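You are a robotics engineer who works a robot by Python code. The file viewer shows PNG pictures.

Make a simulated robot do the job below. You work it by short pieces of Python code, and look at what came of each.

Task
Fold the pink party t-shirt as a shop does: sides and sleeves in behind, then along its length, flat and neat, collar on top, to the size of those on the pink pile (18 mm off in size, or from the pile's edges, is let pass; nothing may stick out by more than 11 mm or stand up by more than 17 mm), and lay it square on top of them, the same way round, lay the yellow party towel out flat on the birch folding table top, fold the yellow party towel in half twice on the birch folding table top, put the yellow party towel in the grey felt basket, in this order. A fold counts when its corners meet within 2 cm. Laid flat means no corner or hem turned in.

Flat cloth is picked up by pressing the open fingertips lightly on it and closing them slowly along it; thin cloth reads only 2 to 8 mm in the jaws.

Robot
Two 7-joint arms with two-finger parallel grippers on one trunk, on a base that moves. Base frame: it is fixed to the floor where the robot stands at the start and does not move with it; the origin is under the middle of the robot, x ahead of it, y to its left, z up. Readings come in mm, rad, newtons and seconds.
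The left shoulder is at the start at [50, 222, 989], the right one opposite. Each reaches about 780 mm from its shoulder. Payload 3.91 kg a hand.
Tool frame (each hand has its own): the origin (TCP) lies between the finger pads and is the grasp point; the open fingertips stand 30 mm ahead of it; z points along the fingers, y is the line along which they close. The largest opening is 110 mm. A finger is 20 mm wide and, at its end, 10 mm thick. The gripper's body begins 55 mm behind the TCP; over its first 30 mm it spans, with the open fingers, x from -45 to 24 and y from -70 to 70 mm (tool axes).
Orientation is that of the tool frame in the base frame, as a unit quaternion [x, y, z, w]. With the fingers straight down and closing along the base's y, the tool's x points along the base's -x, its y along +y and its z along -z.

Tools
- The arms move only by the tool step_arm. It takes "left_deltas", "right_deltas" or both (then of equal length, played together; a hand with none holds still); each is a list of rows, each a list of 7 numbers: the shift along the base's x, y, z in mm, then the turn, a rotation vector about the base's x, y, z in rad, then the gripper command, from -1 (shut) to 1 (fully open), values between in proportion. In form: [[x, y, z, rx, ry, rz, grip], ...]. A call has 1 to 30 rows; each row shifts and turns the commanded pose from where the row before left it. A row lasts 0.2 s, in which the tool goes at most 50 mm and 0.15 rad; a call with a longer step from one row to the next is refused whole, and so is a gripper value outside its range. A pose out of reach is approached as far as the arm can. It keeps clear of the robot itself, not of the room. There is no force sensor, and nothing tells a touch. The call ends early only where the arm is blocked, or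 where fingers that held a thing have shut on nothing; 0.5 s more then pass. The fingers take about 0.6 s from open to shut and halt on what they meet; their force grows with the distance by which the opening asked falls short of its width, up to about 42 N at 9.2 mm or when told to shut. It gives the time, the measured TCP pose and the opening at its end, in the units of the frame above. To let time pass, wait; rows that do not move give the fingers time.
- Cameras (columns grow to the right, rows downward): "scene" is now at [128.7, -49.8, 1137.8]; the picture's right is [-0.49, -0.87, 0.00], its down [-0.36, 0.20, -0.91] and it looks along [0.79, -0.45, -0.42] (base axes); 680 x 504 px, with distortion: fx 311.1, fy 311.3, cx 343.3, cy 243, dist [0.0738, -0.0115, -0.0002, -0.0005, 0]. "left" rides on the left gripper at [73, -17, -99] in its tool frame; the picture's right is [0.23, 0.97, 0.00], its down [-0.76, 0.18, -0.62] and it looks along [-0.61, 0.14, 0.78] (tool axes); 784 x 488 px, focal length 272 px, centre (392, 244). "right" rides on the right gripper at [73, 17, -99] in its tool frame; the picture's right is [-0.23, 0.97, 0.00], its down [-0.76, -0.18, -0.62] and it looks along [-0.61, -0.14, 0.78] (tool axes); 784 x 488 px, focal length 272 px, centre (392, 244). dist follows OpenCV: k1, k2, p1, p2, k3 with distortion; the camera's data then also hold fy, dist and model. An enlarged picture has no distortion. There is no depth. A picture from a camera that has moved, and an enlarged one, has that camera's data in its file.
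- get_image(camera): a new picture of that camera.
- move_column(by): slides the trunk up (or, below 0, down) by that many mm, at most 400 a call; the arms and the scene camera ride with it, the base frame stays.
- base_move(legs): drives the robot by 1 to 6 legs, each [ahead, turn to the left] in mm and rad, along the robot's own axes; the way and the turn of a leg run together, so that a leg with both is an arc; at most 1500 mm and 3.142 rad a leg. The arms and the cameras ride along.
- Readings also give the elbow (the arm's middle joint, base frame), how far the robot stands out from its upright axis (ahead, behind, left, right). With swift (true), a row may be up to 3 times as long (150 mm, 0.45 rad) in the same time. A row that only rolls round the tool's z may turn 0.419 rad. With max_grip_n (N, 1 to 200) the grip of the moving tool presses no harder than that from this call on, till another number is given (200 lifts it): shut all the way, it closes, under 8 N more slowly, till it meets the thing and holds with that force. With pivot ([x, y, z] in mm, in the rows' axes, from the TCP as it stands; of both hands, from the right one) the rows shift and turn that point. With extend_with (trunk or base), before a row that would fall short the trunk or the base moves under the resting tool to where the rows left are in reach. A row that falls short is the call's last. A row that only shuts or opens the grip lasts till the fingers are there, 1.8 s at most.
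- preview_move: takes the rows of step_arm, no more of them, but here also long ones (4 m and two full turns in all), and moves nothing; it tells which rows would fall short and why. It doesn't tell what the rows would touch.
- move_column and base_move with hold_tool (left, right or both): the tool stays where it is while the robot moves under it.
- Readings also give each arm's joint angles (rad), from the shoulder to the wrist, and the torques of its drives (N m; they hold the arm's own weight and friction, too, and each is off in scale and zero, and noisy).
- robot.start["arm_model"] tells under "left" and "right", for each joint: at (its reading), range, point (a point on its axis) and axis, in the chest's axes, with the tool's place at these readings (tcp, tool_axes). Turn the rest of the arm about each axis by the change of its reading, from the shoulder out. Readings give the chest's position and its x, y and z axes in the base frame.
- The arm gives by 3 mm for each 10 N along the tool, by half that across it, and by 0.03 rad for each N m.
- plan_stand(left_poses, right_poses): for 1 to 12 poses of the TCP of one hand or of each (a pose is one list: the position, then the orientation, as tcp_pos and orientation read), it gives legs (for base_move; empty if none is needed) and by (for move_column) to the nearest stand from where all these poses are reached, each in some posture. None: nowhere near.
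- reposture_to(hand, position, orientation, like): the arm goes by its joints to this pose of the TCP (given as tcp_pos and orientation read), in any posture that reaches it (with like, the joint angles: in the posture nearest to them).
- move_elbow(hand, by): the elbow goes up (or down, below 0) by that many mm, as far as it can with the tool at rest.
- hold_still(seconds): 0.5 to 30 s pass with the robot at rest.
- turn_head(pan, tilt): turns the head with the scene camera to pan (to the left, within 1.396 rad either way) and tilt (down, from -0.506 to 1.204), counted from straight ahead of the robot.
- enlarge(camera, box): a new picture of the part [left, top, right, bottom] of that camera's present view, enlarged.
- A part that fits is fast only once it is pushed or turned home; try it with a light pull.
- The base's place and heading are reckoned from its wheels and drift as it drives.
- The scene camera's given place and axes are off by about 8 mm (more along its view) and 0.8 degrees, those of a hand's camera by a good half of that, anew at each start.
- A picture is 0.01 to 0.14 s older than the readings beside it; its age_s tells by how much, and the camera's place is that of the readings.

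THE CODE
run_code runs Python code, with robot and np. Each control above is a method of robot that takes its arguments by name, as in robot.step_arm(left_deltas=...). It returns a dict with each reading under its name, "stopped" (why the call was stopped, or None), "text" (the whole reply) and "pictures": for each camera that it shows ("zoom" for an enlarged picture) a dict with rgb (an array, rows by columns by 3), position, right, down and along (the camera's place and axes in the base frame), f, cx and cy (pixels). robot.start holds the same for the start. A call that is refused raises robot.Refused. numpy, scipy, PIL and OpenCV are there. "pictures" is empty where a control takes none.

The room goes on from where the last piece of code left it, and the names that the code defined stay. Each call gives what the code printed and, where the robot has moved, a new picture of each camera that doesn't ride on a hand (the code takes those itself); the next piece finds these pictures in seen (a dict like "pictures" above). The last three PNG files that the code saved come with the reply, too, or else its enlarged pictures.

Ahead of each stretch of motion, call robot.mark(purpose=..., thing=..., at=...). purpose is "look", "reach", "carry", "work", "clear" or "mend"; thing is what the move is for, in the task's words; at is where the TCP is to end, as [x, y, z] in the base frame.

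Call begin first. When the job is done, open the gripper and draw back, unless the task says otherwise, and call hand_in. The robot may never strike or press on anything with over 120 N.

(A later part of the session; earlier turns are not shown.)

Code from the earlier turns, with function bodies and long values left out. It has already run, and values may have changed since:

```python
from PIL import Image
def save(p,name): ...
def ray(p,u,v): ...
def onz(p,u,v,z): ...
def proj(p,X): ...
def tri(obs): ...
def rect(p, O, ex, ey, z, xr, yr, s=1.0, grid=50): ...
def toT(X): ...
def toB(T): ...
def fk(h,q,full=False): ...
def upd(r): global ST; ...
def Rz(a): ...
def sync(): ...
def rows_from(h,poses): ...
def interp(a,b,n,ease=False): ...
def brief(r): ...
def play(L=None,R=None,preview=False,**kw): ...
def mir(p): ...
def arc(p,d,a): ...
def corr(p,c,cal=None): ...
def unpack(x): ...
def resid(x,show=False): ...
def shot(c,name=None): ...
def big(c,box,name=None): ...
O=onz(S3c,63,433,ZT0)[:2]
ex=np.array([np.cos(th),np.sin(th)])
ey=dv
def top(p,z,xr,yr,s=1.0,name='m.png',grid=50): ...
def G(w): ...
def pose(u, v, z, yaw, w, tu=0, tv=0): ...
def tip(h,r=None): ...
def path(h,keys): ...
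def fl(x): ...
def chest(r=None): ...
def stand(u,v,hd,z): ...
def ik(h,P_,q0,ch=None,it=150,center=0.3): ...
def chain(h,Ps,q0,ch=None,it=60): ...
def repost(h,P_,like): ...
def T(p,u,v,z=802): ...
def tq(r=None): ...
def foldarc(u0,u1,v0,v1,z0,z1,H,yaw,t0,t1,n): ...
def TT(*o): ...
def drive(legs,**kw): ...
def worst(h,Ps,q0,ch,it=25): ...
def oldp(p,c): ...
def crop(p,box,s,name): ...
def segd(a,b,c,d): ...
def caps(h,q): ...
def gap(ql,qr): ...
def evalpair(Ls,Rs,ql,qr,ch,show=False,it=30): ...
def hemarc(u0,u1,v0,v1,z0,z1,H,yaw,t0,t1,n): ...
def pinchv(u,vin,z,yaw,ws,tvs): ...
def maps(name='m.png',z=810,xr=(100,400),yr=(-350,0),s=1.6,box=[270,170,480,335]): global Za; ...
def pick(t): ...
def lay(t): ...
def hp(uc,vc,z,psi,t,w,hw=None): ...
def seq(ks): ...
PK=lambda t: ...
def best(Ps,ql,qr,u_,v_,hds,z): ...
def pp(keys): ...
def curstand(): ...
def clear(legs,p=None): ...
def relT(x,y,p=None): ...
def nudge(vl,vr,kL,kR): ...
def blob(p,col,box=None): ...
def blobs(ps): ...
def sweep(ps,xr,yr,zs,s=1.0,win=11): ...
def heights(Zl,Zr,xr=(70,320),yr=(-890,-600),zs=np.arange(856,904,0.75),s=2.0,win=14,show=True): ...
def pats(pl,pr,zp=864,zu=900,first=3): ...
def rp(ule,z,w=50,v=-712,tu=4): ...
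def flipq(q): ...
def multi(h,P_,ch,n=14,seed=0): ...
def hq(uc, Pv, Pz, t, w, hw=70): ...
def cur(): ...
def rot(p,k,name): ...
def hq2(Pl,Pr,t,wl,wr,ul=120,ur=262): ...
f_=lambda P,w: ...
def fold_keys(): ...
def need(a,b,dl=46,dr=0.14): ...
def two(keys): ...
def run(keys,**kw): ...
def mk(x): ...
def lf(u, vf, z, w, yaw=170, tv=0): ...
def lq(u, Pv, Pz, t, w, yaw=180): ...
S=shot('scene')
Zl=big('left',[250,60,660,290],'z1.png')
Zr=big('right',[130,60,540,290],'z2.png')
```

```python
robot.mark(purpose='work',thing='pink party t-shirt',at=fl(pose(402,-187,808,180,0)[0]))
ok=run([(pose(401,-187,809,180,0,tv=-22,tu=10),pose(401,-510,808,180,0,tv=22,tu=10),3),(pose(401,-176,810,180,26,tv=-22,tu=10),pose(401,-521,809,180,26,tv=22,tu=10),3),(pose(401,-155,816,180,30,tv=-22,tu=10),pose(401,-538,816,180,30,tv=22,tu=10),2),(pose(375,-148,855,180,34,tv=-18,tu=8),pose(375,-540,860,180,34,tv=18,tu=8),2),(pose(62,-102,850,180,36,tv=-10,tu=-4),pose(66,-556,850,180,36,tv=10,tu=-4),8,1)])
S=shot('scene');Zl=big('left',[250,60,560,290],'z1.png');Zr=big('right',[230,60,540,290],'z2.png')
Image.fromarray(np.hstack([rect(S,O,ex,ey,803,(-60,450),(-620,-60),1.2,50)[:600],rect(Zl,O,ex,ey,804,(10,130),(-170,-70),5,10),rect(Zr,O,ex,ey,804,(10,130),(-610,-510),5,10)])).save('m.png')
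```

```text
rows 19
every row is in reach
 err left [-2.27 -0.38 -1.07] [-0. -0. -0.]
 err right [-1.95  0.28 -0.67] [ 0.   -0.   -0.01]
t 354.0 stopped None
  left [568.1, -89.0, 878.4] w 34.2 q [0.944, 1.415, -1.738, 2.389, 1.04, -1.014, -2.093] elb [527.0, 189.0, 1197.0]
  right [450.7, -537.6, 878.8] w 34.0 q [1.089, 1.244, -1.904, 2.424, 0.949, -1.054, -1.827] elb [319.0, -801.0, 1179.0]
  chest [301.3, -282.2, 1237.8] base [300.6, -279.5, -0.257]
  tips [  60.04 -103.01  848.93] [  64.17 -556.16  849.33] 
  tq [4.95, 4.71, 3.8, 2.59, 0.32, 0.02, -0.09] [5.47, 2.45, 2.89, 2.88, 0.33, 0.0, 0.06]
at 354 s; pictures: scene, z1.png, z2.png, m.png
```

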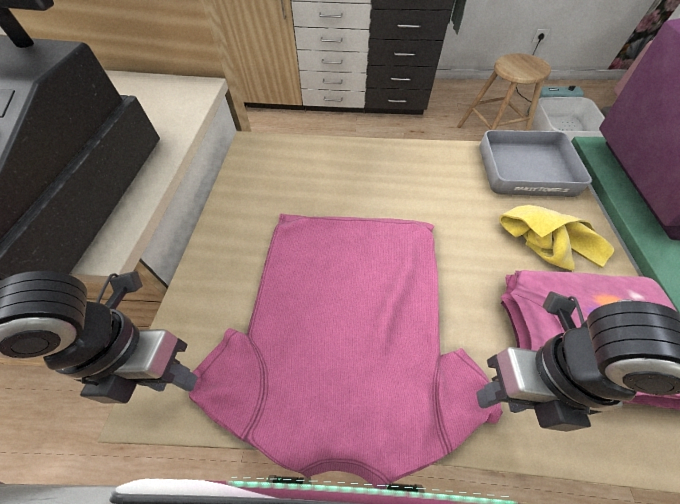

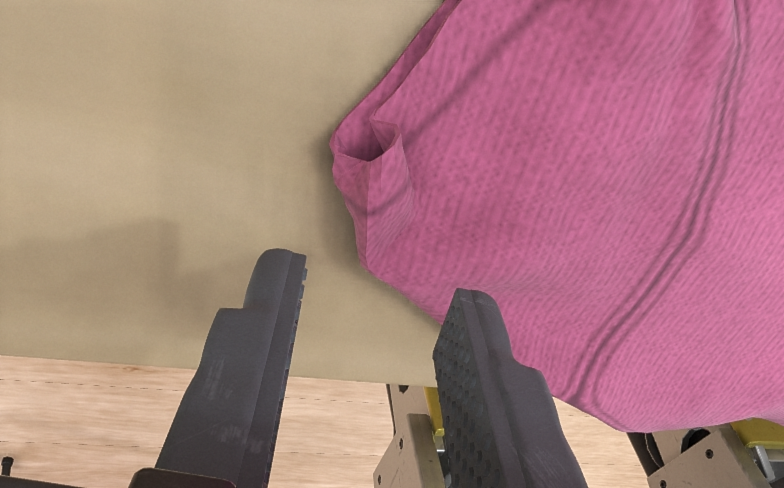

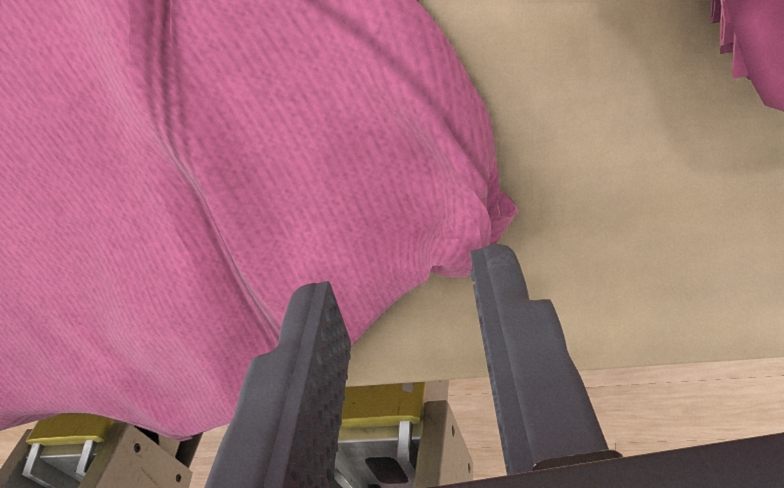

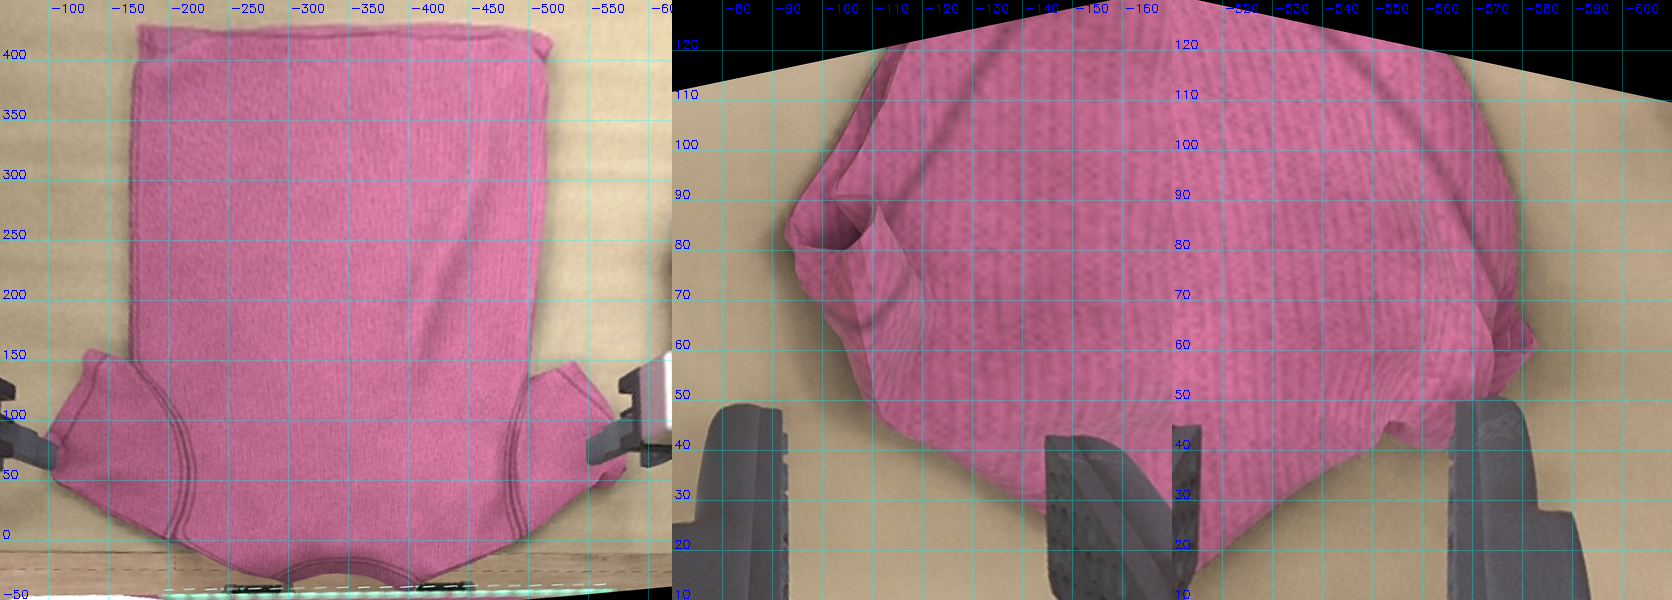

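```python
robot.mark(purpose='reach',thing='pink party t-shirt',at=fl(pose(68,-117,800,180,0)[0]))
ok=run([(pose(69,-101,822,180,36,tv=-6,tu=-2),pose(64,-575,822,180,36,tv=6,tu=-2),2),(pose(69,-101,800.3,180,36,tv=-4),pose(64,-575,800.3,180,36,tv=4),3,1),(pose(69,-117,800.3,180,0,tv=-6),pose(64,-559,800.3,180,0,tv=6),7),(None,None,2),(pose(62,-116,812,180,0,tv=-12,tu=-3),pose(57,-564,812,180,0,tv=12,tu=-3),2),(pose(47,-113,814,180,0,tv=-18,tu=-6),pose(42,-572,814,180,0,tv=18,tu=-6),3,1)])
S=shot('scene');Zl=big('left',[250,60,560,290],'z1.png');Zr=big('right',[230,60,540,290],'z2.png');top(S,804,(-60,480),(-620,-40),1.4,'m.png')
```

```text
rows 19
every row is in reach
 err left [-2.04 -0.13 -1.07] [-0.   -0.01 -0.  ]
 err right [-1.5   0.91 -0.17] [-0.  0.  0.]
t 358.3 stopped None
  left [553.0, -91.8, 841.3] w 2.5 q [0.908, 1.395, -1.843, 2.267, 1.105, -0.782, -2.224] elb [529.0, 188.0, 1189.0]
  right [423.7, -550.3, 842.2] w 3.0 q [1.038, 1.344, -2.019, 2.311, 1.005, -0.764, -2.056] elb [288.0, -804.0, 1187.0]
  chest [301.0, -282.2, 1237.0] base [300.6, -279.5, -0.257]
  tips [  45.25 -113.63  812.9 ] [  40.26 -571.58  813.82] 
  tq [4.02, 5.45, 3.39, 3.27, 0.25, 0.08, 0.04] [4.06, 3.81, 2.56, 3.24, 0.35, 0.22, 0.09]
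at 358 s; pictures: scene, z1.png, z2.png, m.png
```

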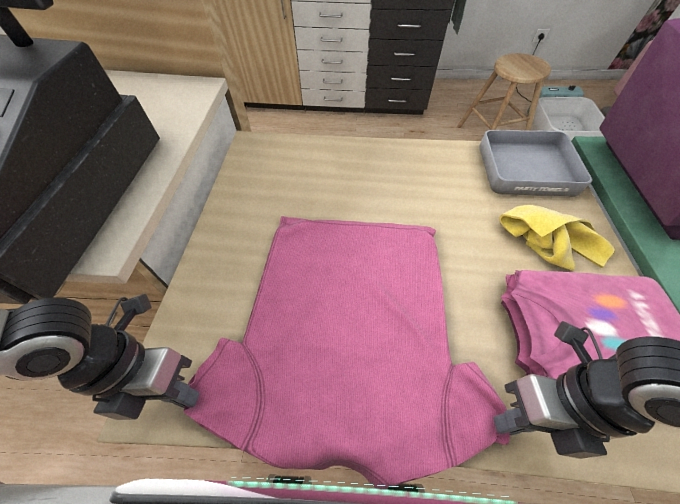

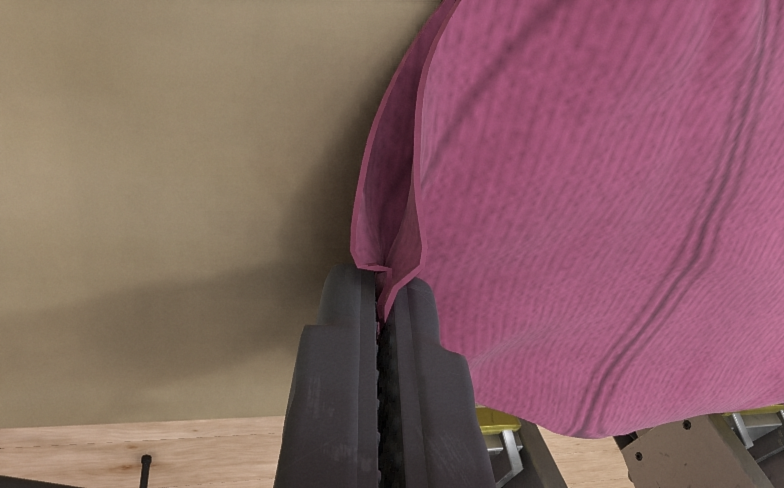

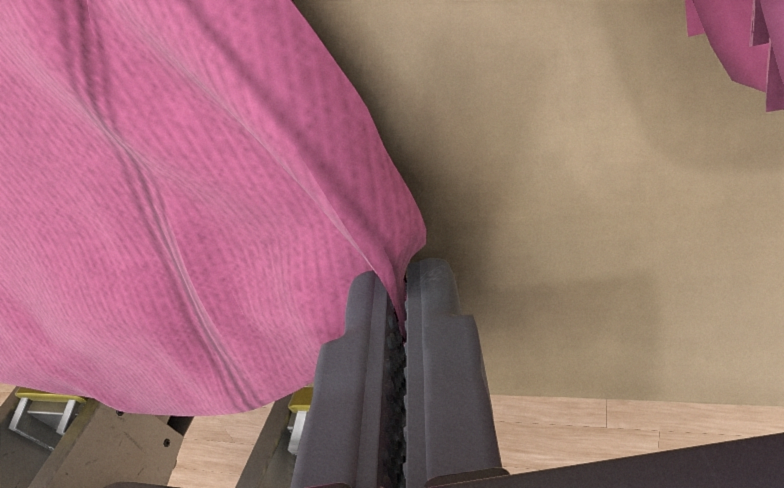

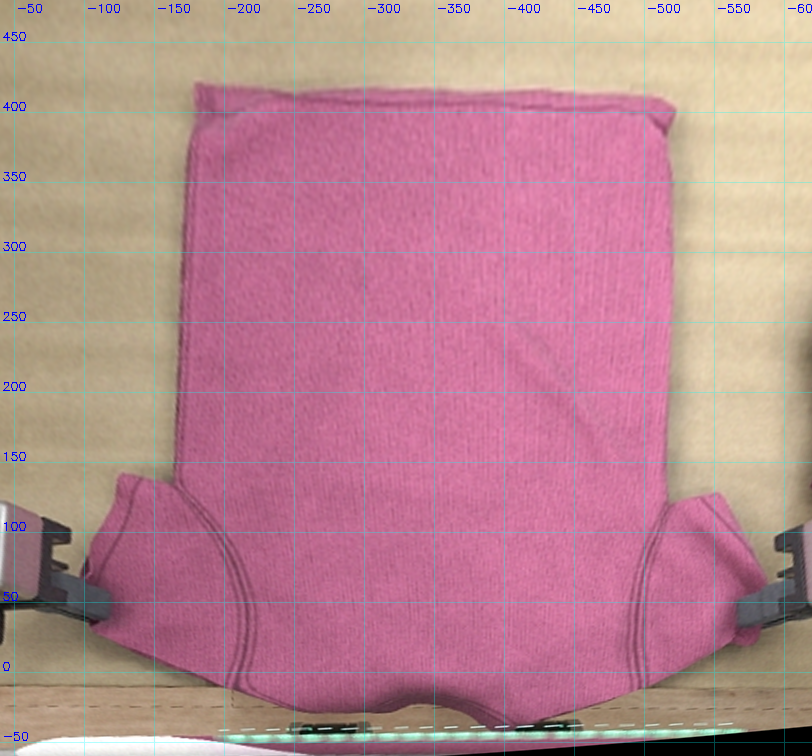

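```python
robot.mark(purpose='work',thing='pink party t-shirt',at=fl(pose(42,-322,818,180,0)[0]))
def sidearc(hinge,R0,R1,u0,u1,sg,t0,t1,ph0=8,ph1=172,n=16,tu=-8,yaw=180):
    o=[]
    for i in range(1,n+1):
        s=i/n;s=0.6*s+0.4*(3*s*s-2*s**3);ph=np.radians(ph0+(ph1-ph0)*s);R_=R0+(R1-R0)*s
        o.append(pose(u0+(u1-u0)*s,hinge+sg*R_*np.cos(ph),803+R_*np.sin(ph),yaw,0,tv=t0+(t1-t0)*s,tu=tu))
    return o
R=sidearc(-442,129,121,42,44,-1,18,-22)
pv=play(None,R,preview=True)
if 'every row' in pv['text']:
    play(None,R);tq()
    S=shot('scene');Zr=big('right',[130,0,660,330],'z2.png');top(S,806,(-60,480),(-620,-40),1.4,'m.png')
```

```text
right hand would fall short: row 4, 5, 6 (row 4: joint 4 at its end (1 is at the shoulder); short by 13.0 mm and 0.017 rad; another posture of the arm reaches the last pose; with extend_with the robot looks for a place from which the rows are in reach)
at 358 s; pictures: scene
```

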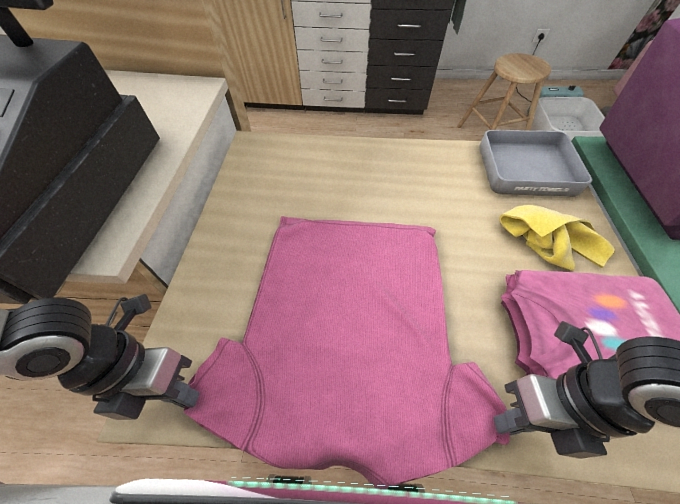

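```python
def sidearc(hinge,R0,R1,u0,u1,sg,t0,t1,ph0=8,ph1=172,n=16,tu0=-6,tum=-22,tu1=-6,yaw=180):
    o=[]
    for i in range(1,n+1):
        s=i/n;s=0.6*s+0.4*(3*s*s-2*s**3);ph=np.radians(ph0+(ph1-ph0)*s);R_=R0+(R1-R0)*s
        o.append(pose(u0+(u1-u0)*s,hinge+sg*R_*np.cos(ph),803+R_*np.sin(ph),yaw,0,tv=t0+(t1-t0)*s,tu=np.interp(s,[0,.22,.5,1],[tu0,tum,tum,tu1])))
    return o
R=sidearc(-442,129,121,42,44,-1,18,-22)
pv=play(None,R,preview=True)
if 'every row' in pv['text']:
    play(None,R);tq()
    S=shot('scene');Zr=big('right',[130,0,660,330],'z2.png');top(S,806,(-60,480),(-620,-40),1.4,'m.png')
```

```text
every row is in reach
 err right [-1.87  0.66 -0.5 ] [0. 0. 0.]
t 362.1 stopped None
  left [553.1, -92.0, 841.3] w 2.5 q [0.908, 1.395, -1.843, 2.267, 1.103, -0.782, -2.222] elb [529.0, 188.0, 1189.0]
  right [496.0, -290.2, 847.0] w 3.0 q [1.185, -0.22, -2.035, 1.642, 1.408, -1.553, -1.157] elb [568.0, -496.0, 1121.0]
  chest [301.1, -282.3, 1237.0] base [300.6, -279.5, -0.257]
  tips [  45.39 -113.74  812.88] [  41.95 -321.98  819.33] 
  tq [4.26, 5.81, 3.26, 3.01, 0.35, 0.23, -0.05] [8.52, -2.43, 4.29, 1.96, 0.31, -0.36, 0.06]
at 362 s; pictures: scene, z2.png, m.png
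```

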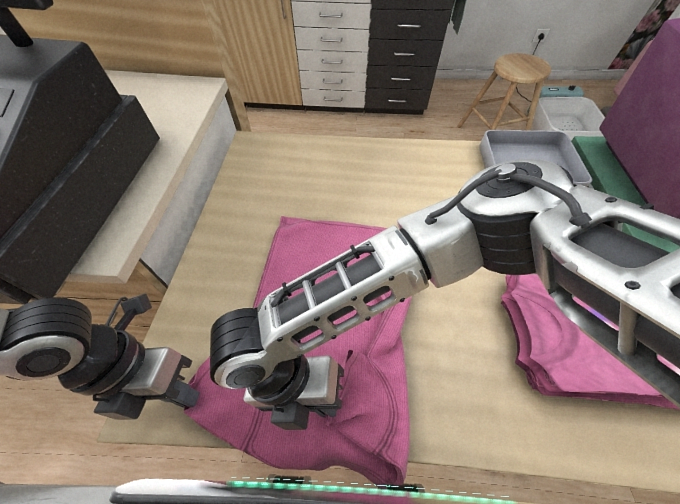

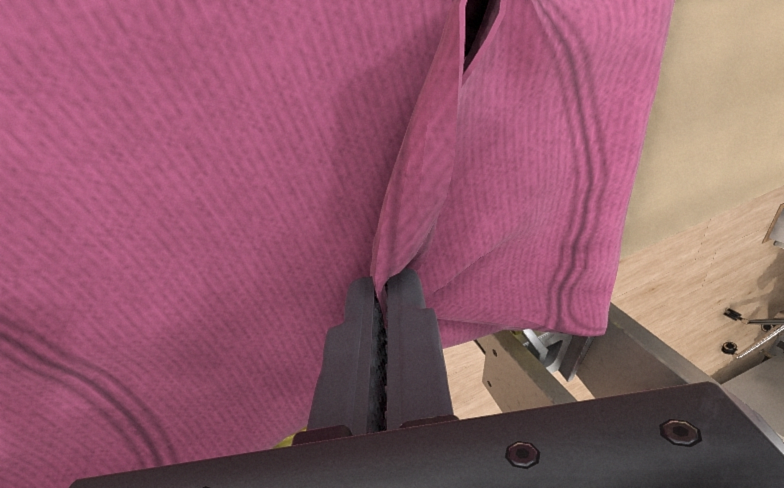

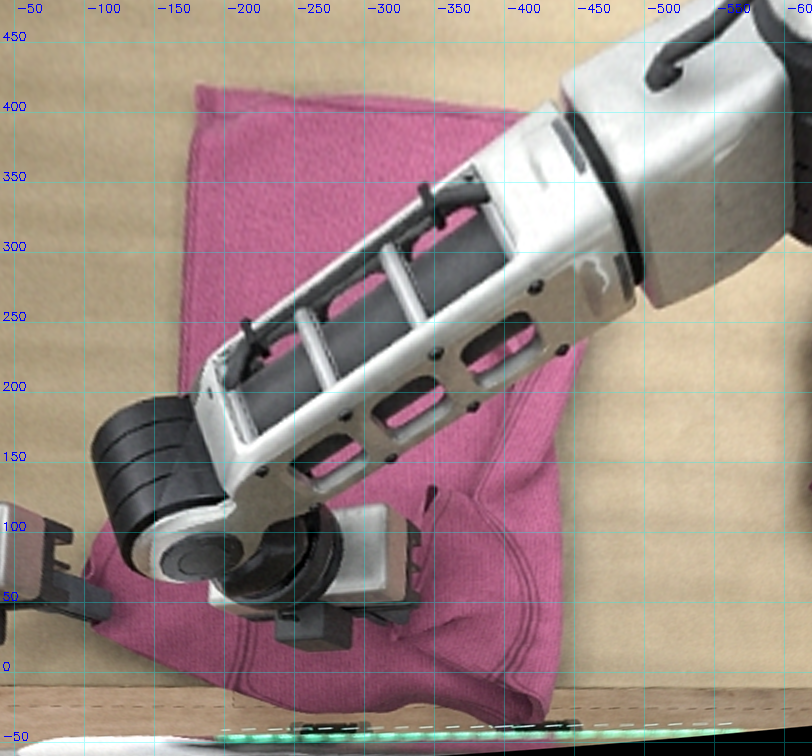

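```python
robot.mark(purpose='reach',thing='pink party t-shirt',at=fl(pose(385,-505,860,180,34)[0]))
ok=run([(None,pose(44,-308,819,180,30,tv=-20,tu=-6),3),(None,pose(44,-278,819,180,32,tv=-10,tu=-6),3),(None,pose(60,-280,865,180,34,tv=-6,tu=-4),2),(None,pose(370,-490,870,180,34,tv=4),9,1)])
S=shot('scene');Zr=big('right',[130,0,660,330],'z2.png');top(S,806,(-60,480),(-620,-40),1.4,'m.png')
```

```text
rows 19
every row is in reach
 err right [-1.83 -0.28 -1.03] [0. 0. 0.]
t 366.4 stopped None
  left [553.1, -92.0, 841.2] w 2.5 q [0.906, 1.393, -1.843, 2.265, 1.103, -0.782, -2.222] elb [529.0, 187.0, 1189.0]
  right [760.3, -550.5, 898.9] w 33.0 q [1.4, 0.494, -1.806, 1.306, 1.557, -1.176, -2.313] elb [521.0, -697.0, 1187.0]
  chest [301.2, -282.2, 1237.5] base [300.6, -279.5, -0.257]
  tips [  45.39 -113.74  812.78] [ 368.26 -490.73  868.97] 
  tq [4.93, 5.82, 3.26, 3.09, 0.36, 0.15, -0.05] [13.73, -0.1, 4.83, 0.53, 0.12, 0.04, 0.12]
at 366 s; pictures: scene, z2.png, m.png
```

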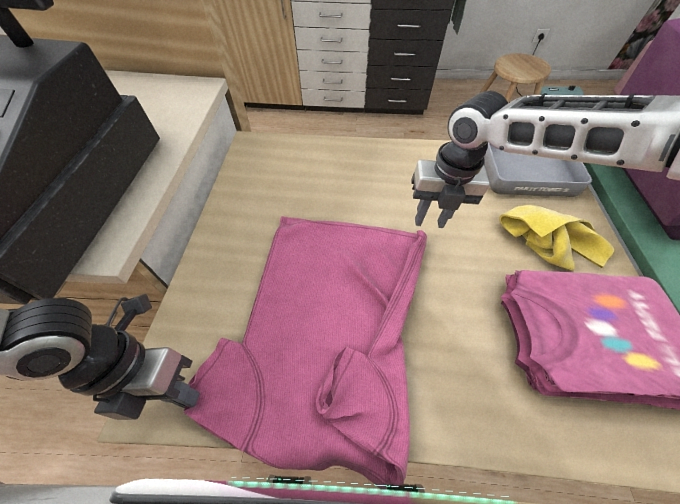

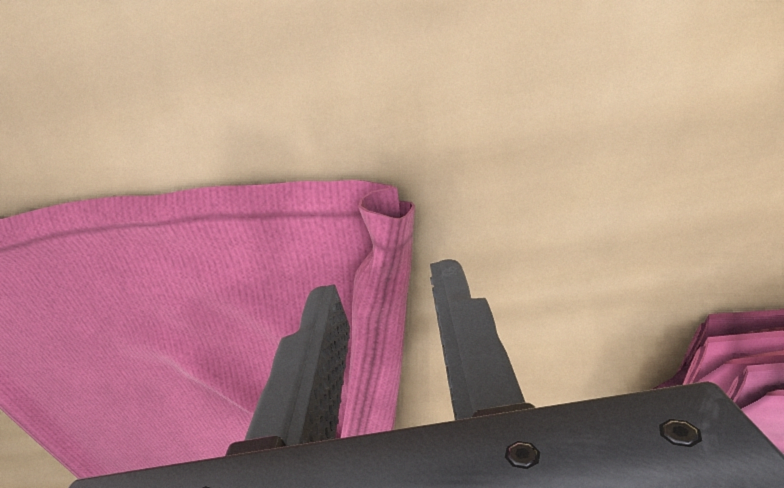

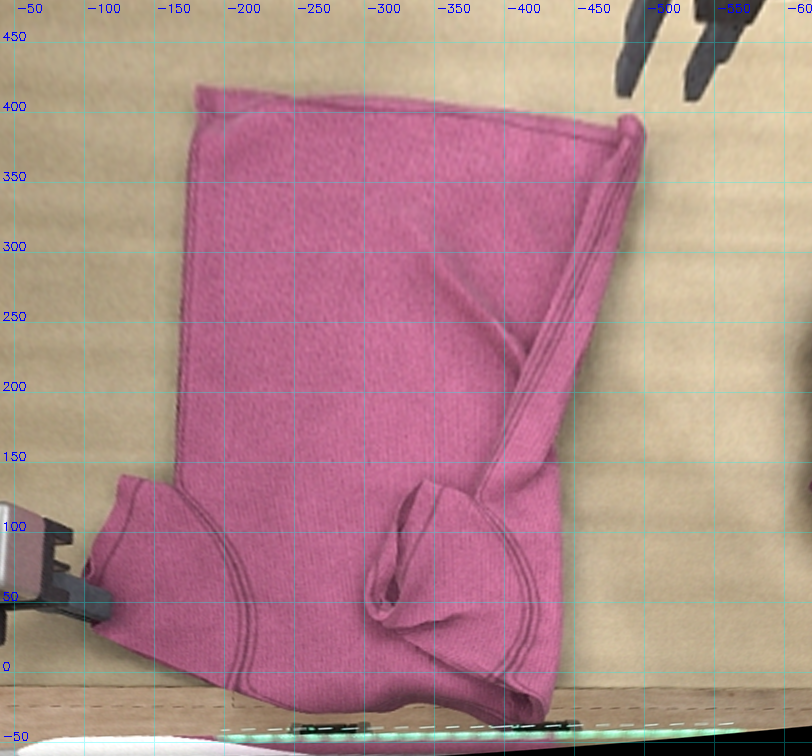

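```python
print(T(Zr,385,215,812),T(Zr,410,206,808),T(Zr,360,200,812))
robot.mark(purpose='work',thing='pink party t-shirt',at=fl(pose(398,-376,815,180,0)[0]))
ok=run([(None,pose(376,-487,830,180,36),2),(None,pose(376,-487,805,180,36),3,1),(None,pose(376,-487,805,180,0),6),(None,None,2),(None,pose(386,-482,845,180,0,tu=3),2),(None,pose(397,-442,862,180,0,tu=8,tv=-6),2),(None,pose(400,-398,845,180,0,tu=13,tv=-14),2),(None,pose(400,-378,818,180,0,tu=15,tv=-18),3)])
S=shot('scene');Zr=big('right',[200,60,660,330],'z2.png');top(S,806,(-60,480),(-620,-40),1.4,'m.png')
```

```text
[ 378.21 -487.82  812.  ] [ 378.6  -499.48  808.  ] [ 387.05 -478.28  812.  ]
rows 22
every row is in reach
 err right [-1.68  0.02 -0.83] [ 0. -0. -0.]
t 372.0 stopped None
  left [553.1, -92.0, 841.3] w 2.5 q [0.908, 1.395, -1.843, 2.269, 1.105, -0.784, -2.224] elb [529.0, 188.0, 1189.0]
  right [814.3, -437.1, 844.7] w 2.8 q [1.288, -0.124, -1.984, 0.817, 1.208, -1.26, -1.983] elb [578.0, -527.0, 1147.0]
  chest [301.0, -282.2, 1236.6] base [300.6, -279.5, -0.257]
  tips [  45.39 -113.74  812.88] [ 398.4  -378.37  817.17] 
  tq [4.11, 5.5, 3.35, 2.93, 0.33, 0.26, -0.07] [13.99, -1.12, 3.18, -0.25, -0.28, -0.18, 0.07]
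at 372 s; pictures: scene, z2.png, m.png
```

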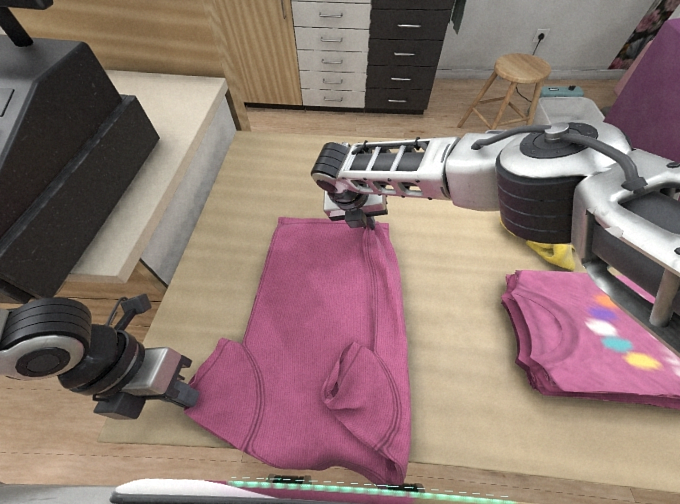

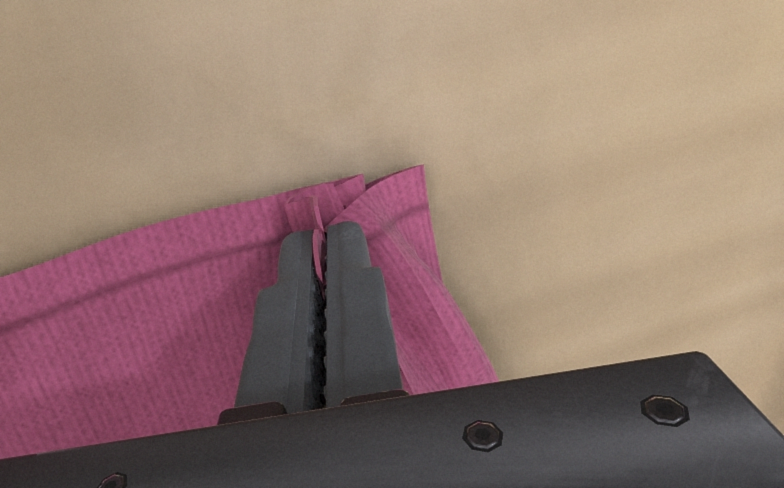

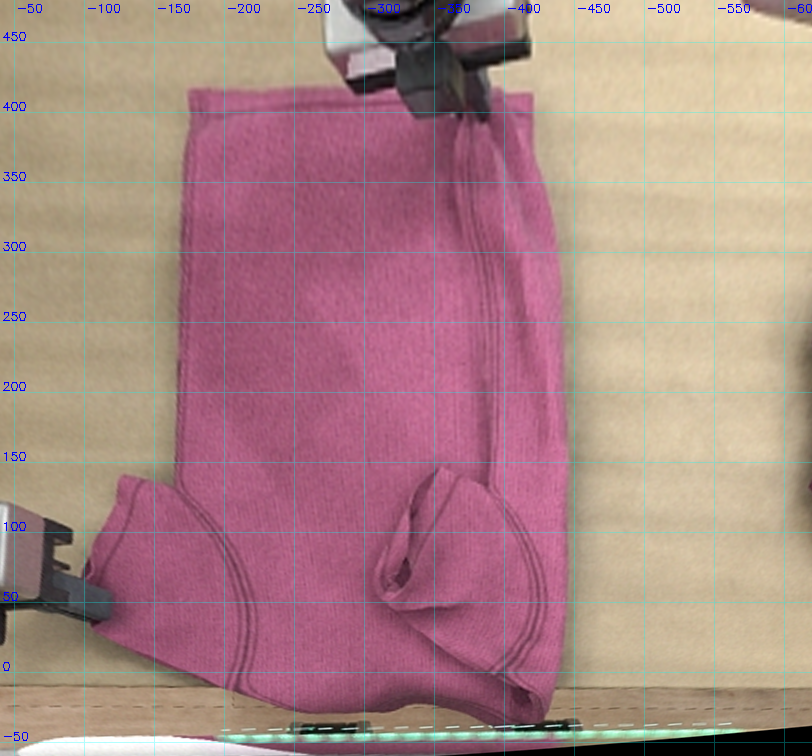

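```python
ok=run([(None,pose(399,-420,848,180,0,tu=12,tv=-4),2),(None,pose(398,-458,835,180,0,tu=10,tv=6),2),(None,pose(398,-440,840,180,0,tu=11,tv=-2),1),(None,pose(399,-412,826,180,0,tu=13,tv=-12),2),(None,pose(399,-408,815,180,0,tu=14,tv=-16),2)])
S=shot('scene');Zr=big('right',[200,60,660,330],'z2.png');top(S,806,(-60,480),(-620,-40),1.4,'m.png')
```

```text
rows 10
every row is in reach
 err right [-1.16  1.08 -0.36] [-0.    0.    0.01]
t 374.4 stopped None
  left [553.1, -92.2, 841.3] w 2.5 q [0.906, 1.391, -1.843, 2.265, 1.101, -0.782, -2.22] elb [529.0, 187.0, 1189.0]
  right [806.2, -465.8, 842.6] w 2.8 q [1.318, -0.009, -2.004, 0.944, 1.23, -1.215, -1.977] elb [576.0, -561.0, 1155.0]
  chest [301.1, -282.1, 1237.8] base [300.6, -279.5, -0.257]
  tips [  45.44 -113.93  812.88] [ 397.56 -407.27  814.63] 
  tq [4.32, 5.68, 3.44, 2.96, 0.35, 0.23, -0.05] [13.79, -1.05, 3.19, -0.46, -0.14, -0.34, 0.14]
at 375 s; pictures: scene, z2.png, m.png
```

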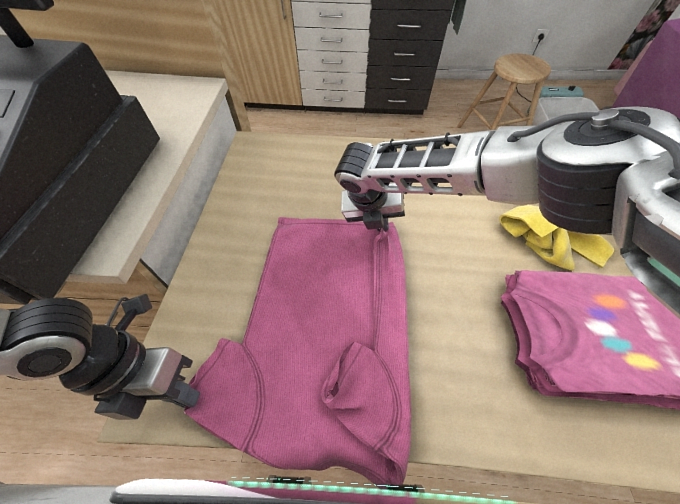

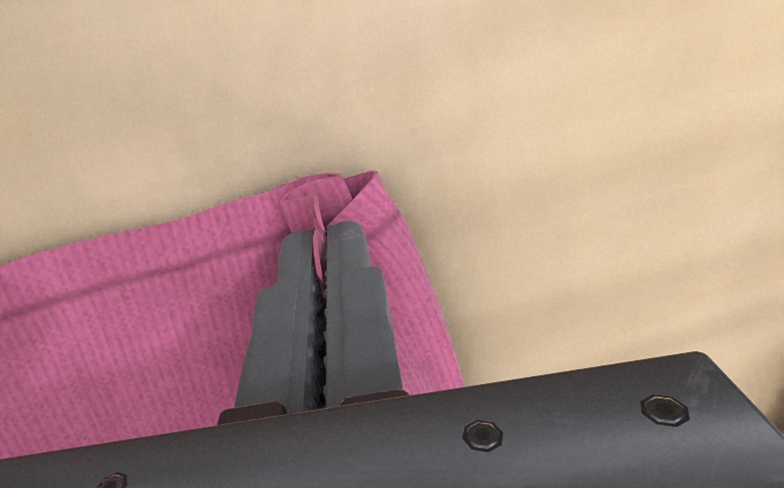

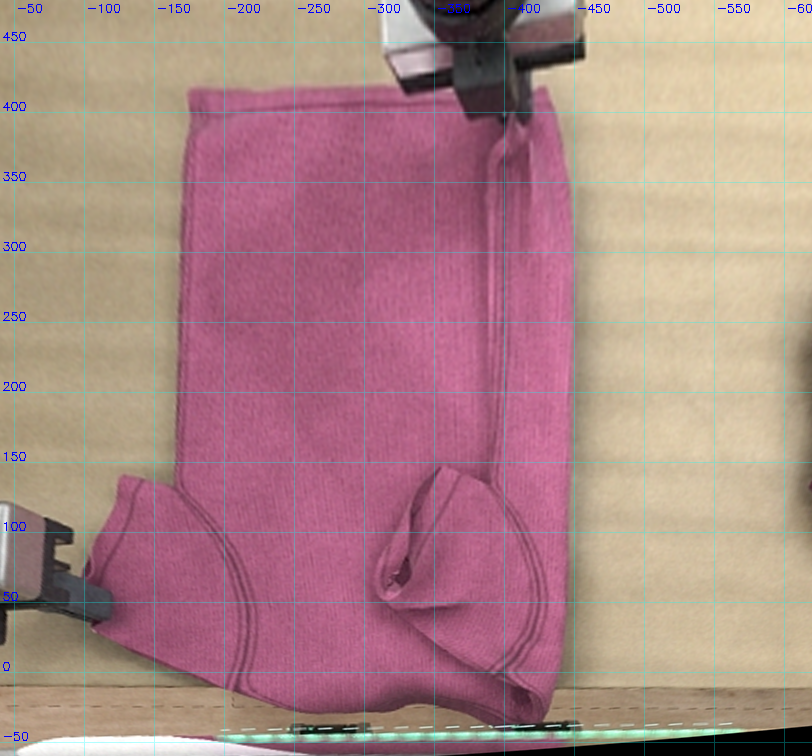

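```python
robot.mark(purpose='work',thing='pink party t-shirt',at=fl(pose(46,-385,822,180,0)[0]))
ok=run([(None,pose(399,-394,815,180,30,tu=14,tv=-14),3),(None,pose(399,-376,815,180,32,tu=14,tv=-10),2),(None,pose(390,-385,865,180,34,tu=10,tv=-4),2)])
L=sidearc(-254,140,132,46,48,1,-18,20,ph1=171)
R=path('right',[(pose(330,-540,900,150,40),8,1),(pose(330,-540,900,150,40),8)])
pv=play(L,R,preview=True)
if ok and 'every row' in pv['text']:
    play(L,R);tq()
    S=shot('scene');Zl=big('left',[130,0,660,330],'z2.png');top(S,806,(-60,480),(-620,-40),1.4,'m.png')
```

```text
rows 7
every row is in reach
 err right [-1.79  1.03 -0.27] [-0.   -0.01 -0.  ]
t 376.4 stopped None
  left [553.2, -92.1, 841.3] w 2.5 q [0.908, 1.393, -1.843, 2.267, 1.103, -0.784, -2.222] elb [529.0, 187.0, 1189.0]
  right [803.2, -447.7, 894.2] w 32.8 q [1.412, 0.136, -1.881, 1.157, 1.351, -1.185, -2.004] elb [572.0, -604.0, 1184.0]
  chest [301.2, -282.1, 1237.3] base [300.6, -279.5, -0.257]
  tips [  45.52 -113.81  812.88] [ 388.13 -384.46  864.75] 
  tq [4.86, 5.87, 3.55, 3.22, 0.33, 0.18, -0.03] [14.03, -1.23, 5.13, -0.31, 0.04, -0.15, 0.04]
every row is in reach
 err left [-2.34 -0.45 -1.48] [-0.   -0.01  0.  ]
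 err right [-1.38  0.79 -0.2 ] [-0. -0.  0.]
t 380.0 stopped None
  left [477.5, -373.1, 850.2] w 2.5 q [1.117, -0.173, -1.96, 1.667, 1.311, -1.625, -1.187] elb [637.0, -211.0, 1102.9]
  right [709.6, -585.2, 929.8] w 38.8 q [1.487, 0.689, -1.836, 1.593, 1.491, -1.255, -1.681] elb [483.0, -739.0, 1211.0]
  chest [301.0, -282.2, 1236.7] base [300.6, -279.5, -0.257]
  tips [  46.01 -385.45  822.14] [ 328.51 -539.67  899.8 ] 
  tq [8.81, -1.81, 5.42, 2.29, 0.28, -0.3, 0.05] [12.48, 0.41, 5.38, 0.27, 0.15, -0.04, 0.1]
at 380 s; pictures: scene, z2.png, m.png
```

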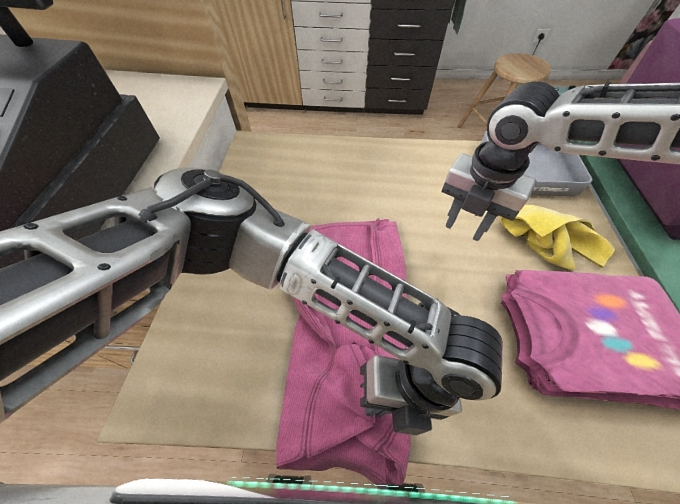

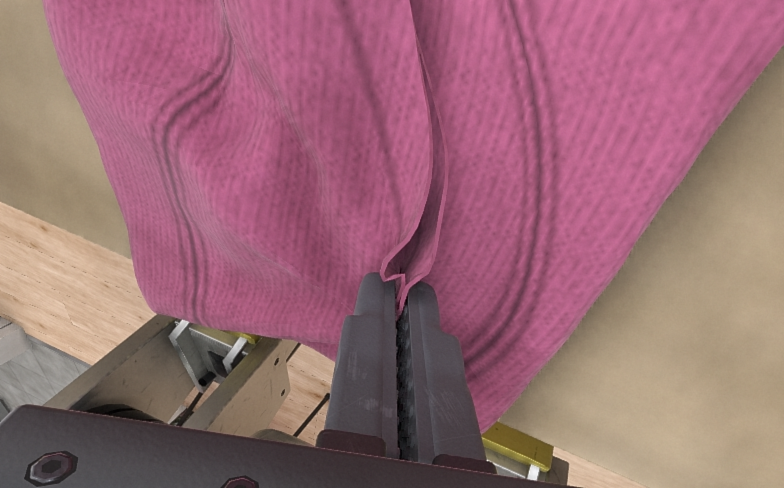

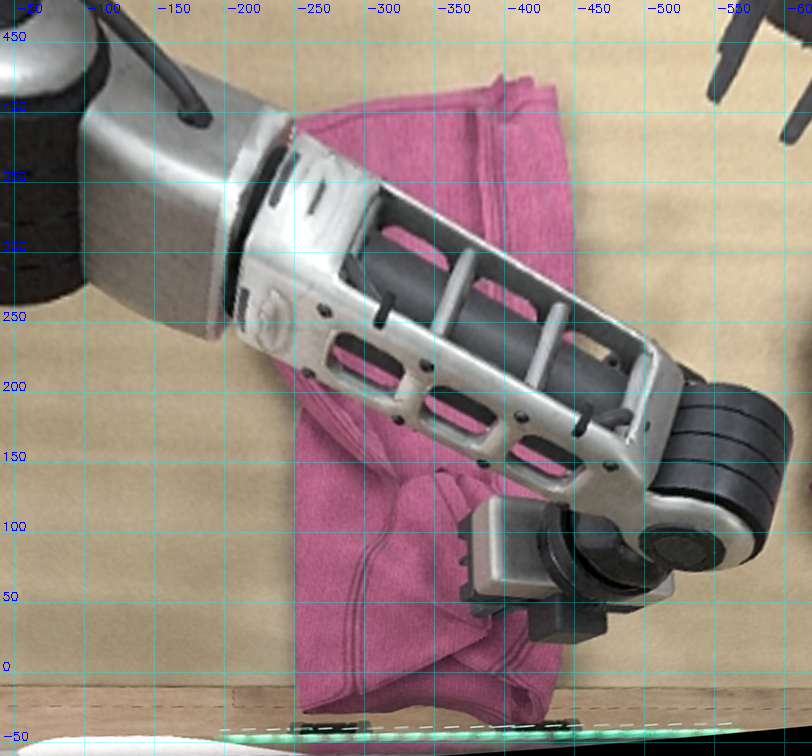

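```python
robot.mark(purpose='reach',thing='pink party t-shirt',at=fl(pose(370,-205,865,180,34)[0]))
ok=run([(pose(48,-399,822,180,30,tv=18,tu=-6),None,3),(pose(48,-426,820,180,32,tv=8,tu=-6),None,3),(pose(62,-424,868,180,34,tv=4,tu=-4),None,2),(pose(365,-205,870,180,34,tv=-4),None,10,1)])
S=shot('scene');Zl=big('left',[130,0,660,330],'z2.png');top(S,806,(-60,480),(-620,-40),1.4,'m.png')
```

```text
rows 19
every row is in reach
 err left [-2.01 -0.49 -0.83] [-0.01  0.   -0.  ]
t 384.4 stopped None
  left [831.0, -270.3, 899.1] w 33.5 q [1.33, 0.511, -1.688, 1.316, 1.473, -1.237, -2.334] elb [690.0, -21.0, 1171.0]
  right [709.6, -585.3, 929.9] w 38.8 q [1.485, 0.689, -1.836, 1.593, 1.489, -1.253, -1.681] elb [483.0, -739.0, 1211.0]
  chest [300.9, -282.1, 1237.2] base [300.6, -279.5, -0.257]
  tips [ 363.18 -206.14  869.18] [ 328.54 -539.77  899.9 ] 
  tq [13.7, 0.88, 6.11, 0.26, 0.07, 0.13, 0.01] [12.26, 0.52, 5.44, 0.23, 0.14, -0.14, 0.09]
at 384 s; pictures: scene, z2.png, m.png
```

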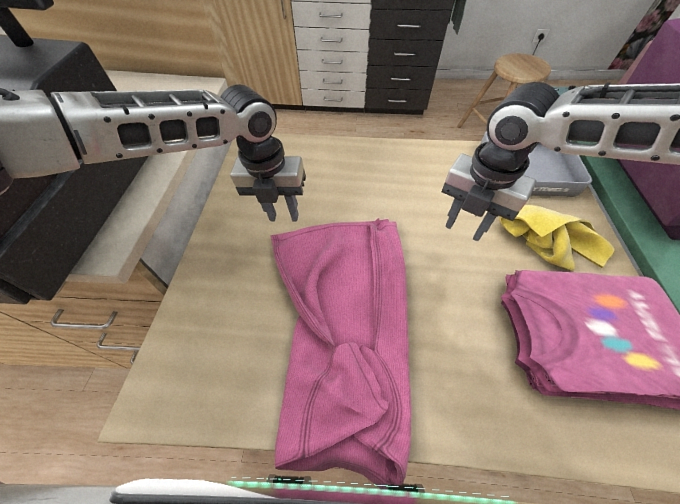

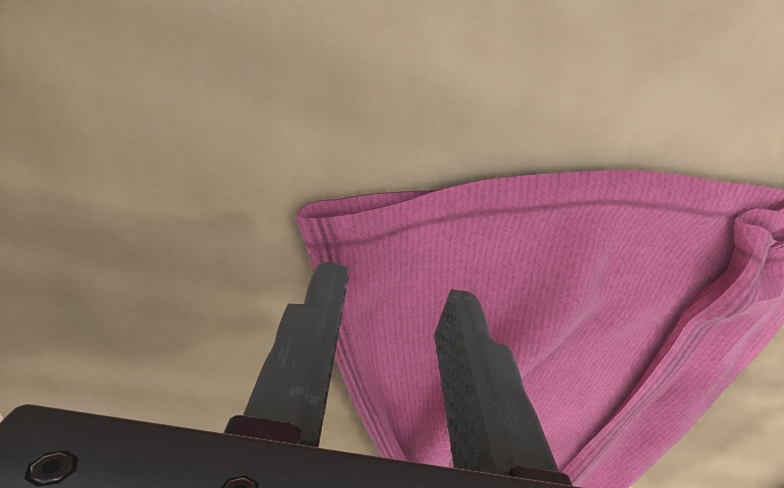

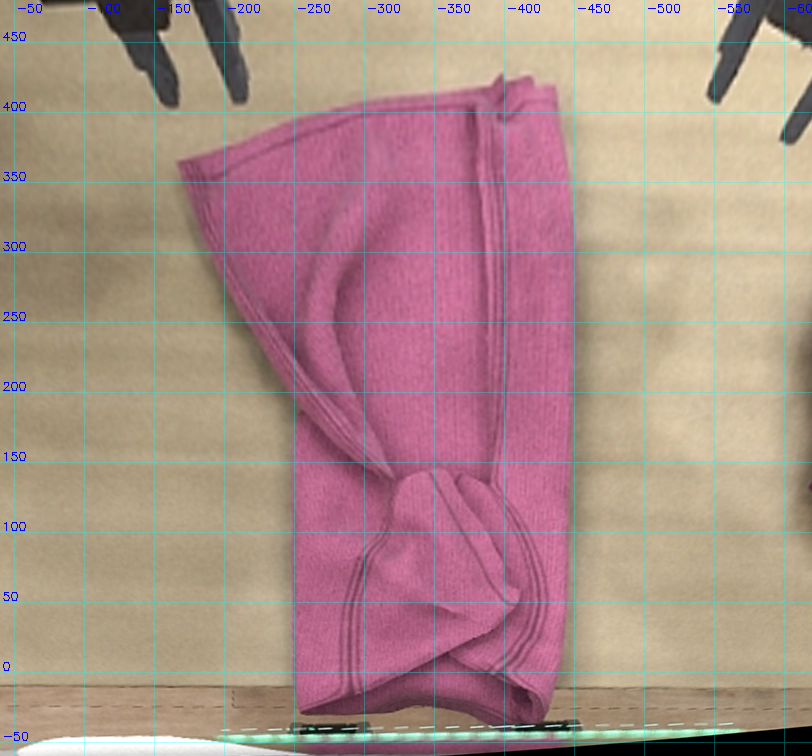

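```python
print(T(Zl,298,212,806))
robot.mark(purpose='work',thing='pink party t-shirt',at=fl(pose(400,-300,815,180,0)[0]))
ok=run([(pose(354,-177,826,198,36,tv=-4),None,2),(pose(354,-177,800.3,198,36,tv=-4),None,3,1),(pose(359,-192,800.3,198,0,tv=-6),None,6),(None,None,2),(pose(382,-205,835,190,0,tv=-8,tu=4),None,2),(pose(399,-240,858,182,0,tv=0,tu=9),None,2),(pose(402,-280,845,180,0,tv=10,tu=13),None,2),(pose(402,-298,816,180,0,tv=16,tu=15),None,3)])
S=shot('scene');Zl=big('left',[130,0,660,330],'z2.png');top(S,806,(-60,480),(-620,-40),1.4,'m.png')
```

```text
[ 367.16 -166.21  806.  ]
rows 23
every row is in reach
 err left [-1.79 -1.04 -1.13] [-0.01 -0.   -0.  ]
t 389.4 stopped None
  left [832.5, -378.2, 842.7] w 2.5 q [1.269, -0.014, -1.902, 0.927, 1.117, -1.244, -2.002] elb [672.0, -172.0, 1142.0]
  right [709.6, -585.3, 929.8] w 38.8 q [1.487, 0.689, -1.836, 1.593, 1.491, -1.255, -1.681] elb [483.0, -739.0, 1211.0]
  chest [301.0, -282.3, 1236.9] base [300.6, -279.5, -0.257]
  tips [ 400.74 -299.66  814.87] [ 328.54 -539.77  899.8 ] 
  tq [14.29, 0.0, 4.57, -0.1, -0.19, -0.06, -0.06] [12.1, 0.36, 5.48, -0.11, 0.14, -0.1, 0.12]
at 389 s; pictures: scene, z2.png, m.png
```

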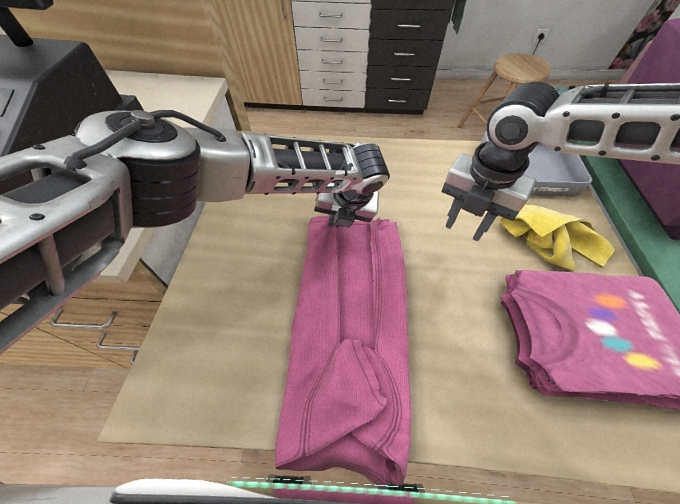

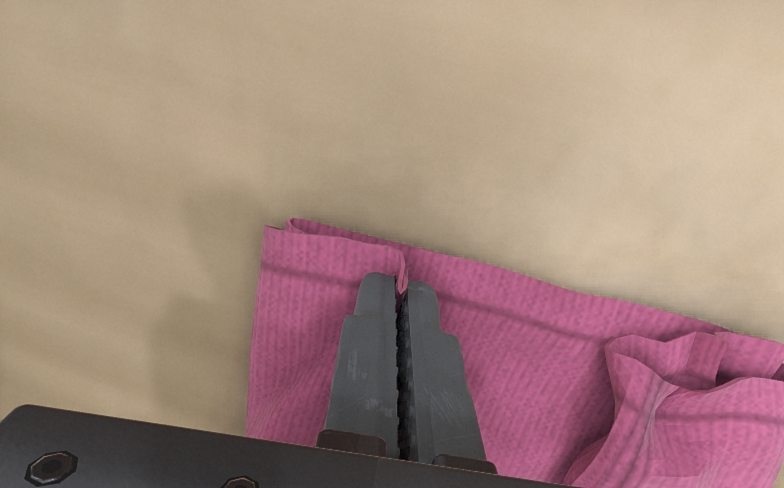

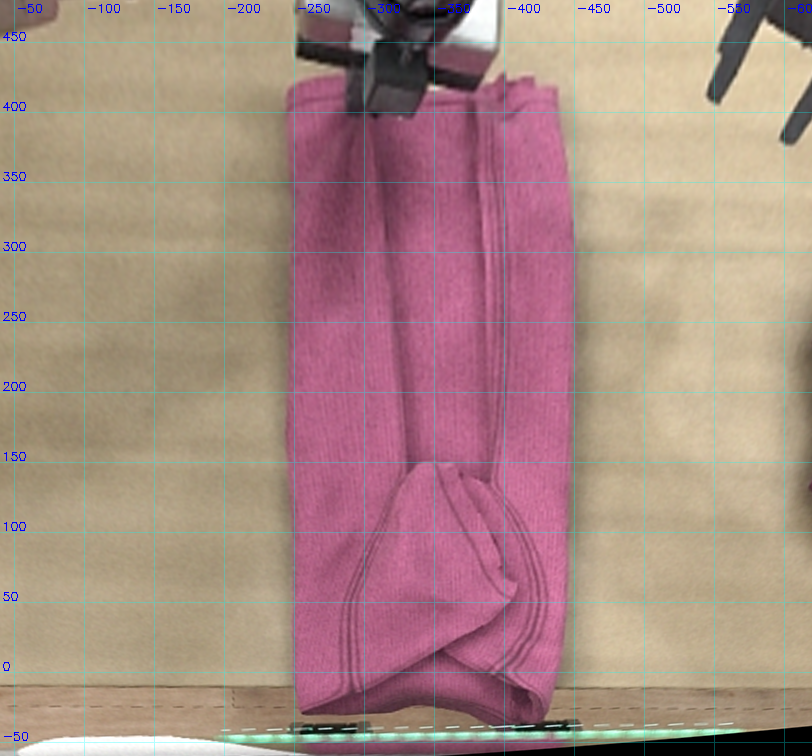

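```python
robot.mark(purpose='work',thing='pink party t-shirt',at=fl(pose(240,-352,804,180,110)[0]))
ok=run([(pose(401,-308,813,180,0,tv=16,tu=15),None,1),(pose(401,-322,813,180,30,tv=14,tu=15),None,3),(pose(401,-340,812,180,32,tv=10,tu=15),None,2),(pose(385,-345,850,180,60,tv=5,tu=10),None,2),(pose(250,-350,835,180,108),None,4),(pose(245,-350,803.3,180,108),None,3,1),(pose(245,-348,803.3,180,82),None,5),(None,None,1),(pose(245,-348,850,180,82),None,2),(pose(350,-270,880,225,50),pose(350,-450,880,110,50),6)])
S=shot('scene');Zl=big('left',[130,0,660,330],'z2.png');top(S,806,(-60,480),(-560,-140),1.6,'m.png',20)
```

```text
rows 29
every row is in reach
 err left [-2.17 -0.56 -0.7 ] [ 0. -0. -0.]
 err right [-1.55  0.96 -0.3 ] [0. 0. 0.]
t 406.4 stopped None
  left [798.8, -331.2, 909.3] w 50.2 q [1.323, 0.34, -1.655, 1.318, 1.381, -1.358, -1.36] elb [695.0, -71.0, 1165.0]
  right [752.3, -503.4, 909.7] w 50.8 q [1.417, 0.401, -1.803, 1.372, 1.485, -1.257, -0.909] elb [538.0, -675.0, 1190.0]
  chest [301.0, -282.1, 1237.2] base [300.6, -279.5, -0.257]
  tips [ 348.04 -270.98  879.3 ] [ 348.23 -449.4   879.7 ] 
  tq [14.26, 0.98, 5.73, 0.88, 0.03, 0.01, 0.0] [13.19, 0.6, 4.72, 0.39, 0.1, -0.07, 0.09]
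at 406 s; pictures: scene, z2.png, m.png
```

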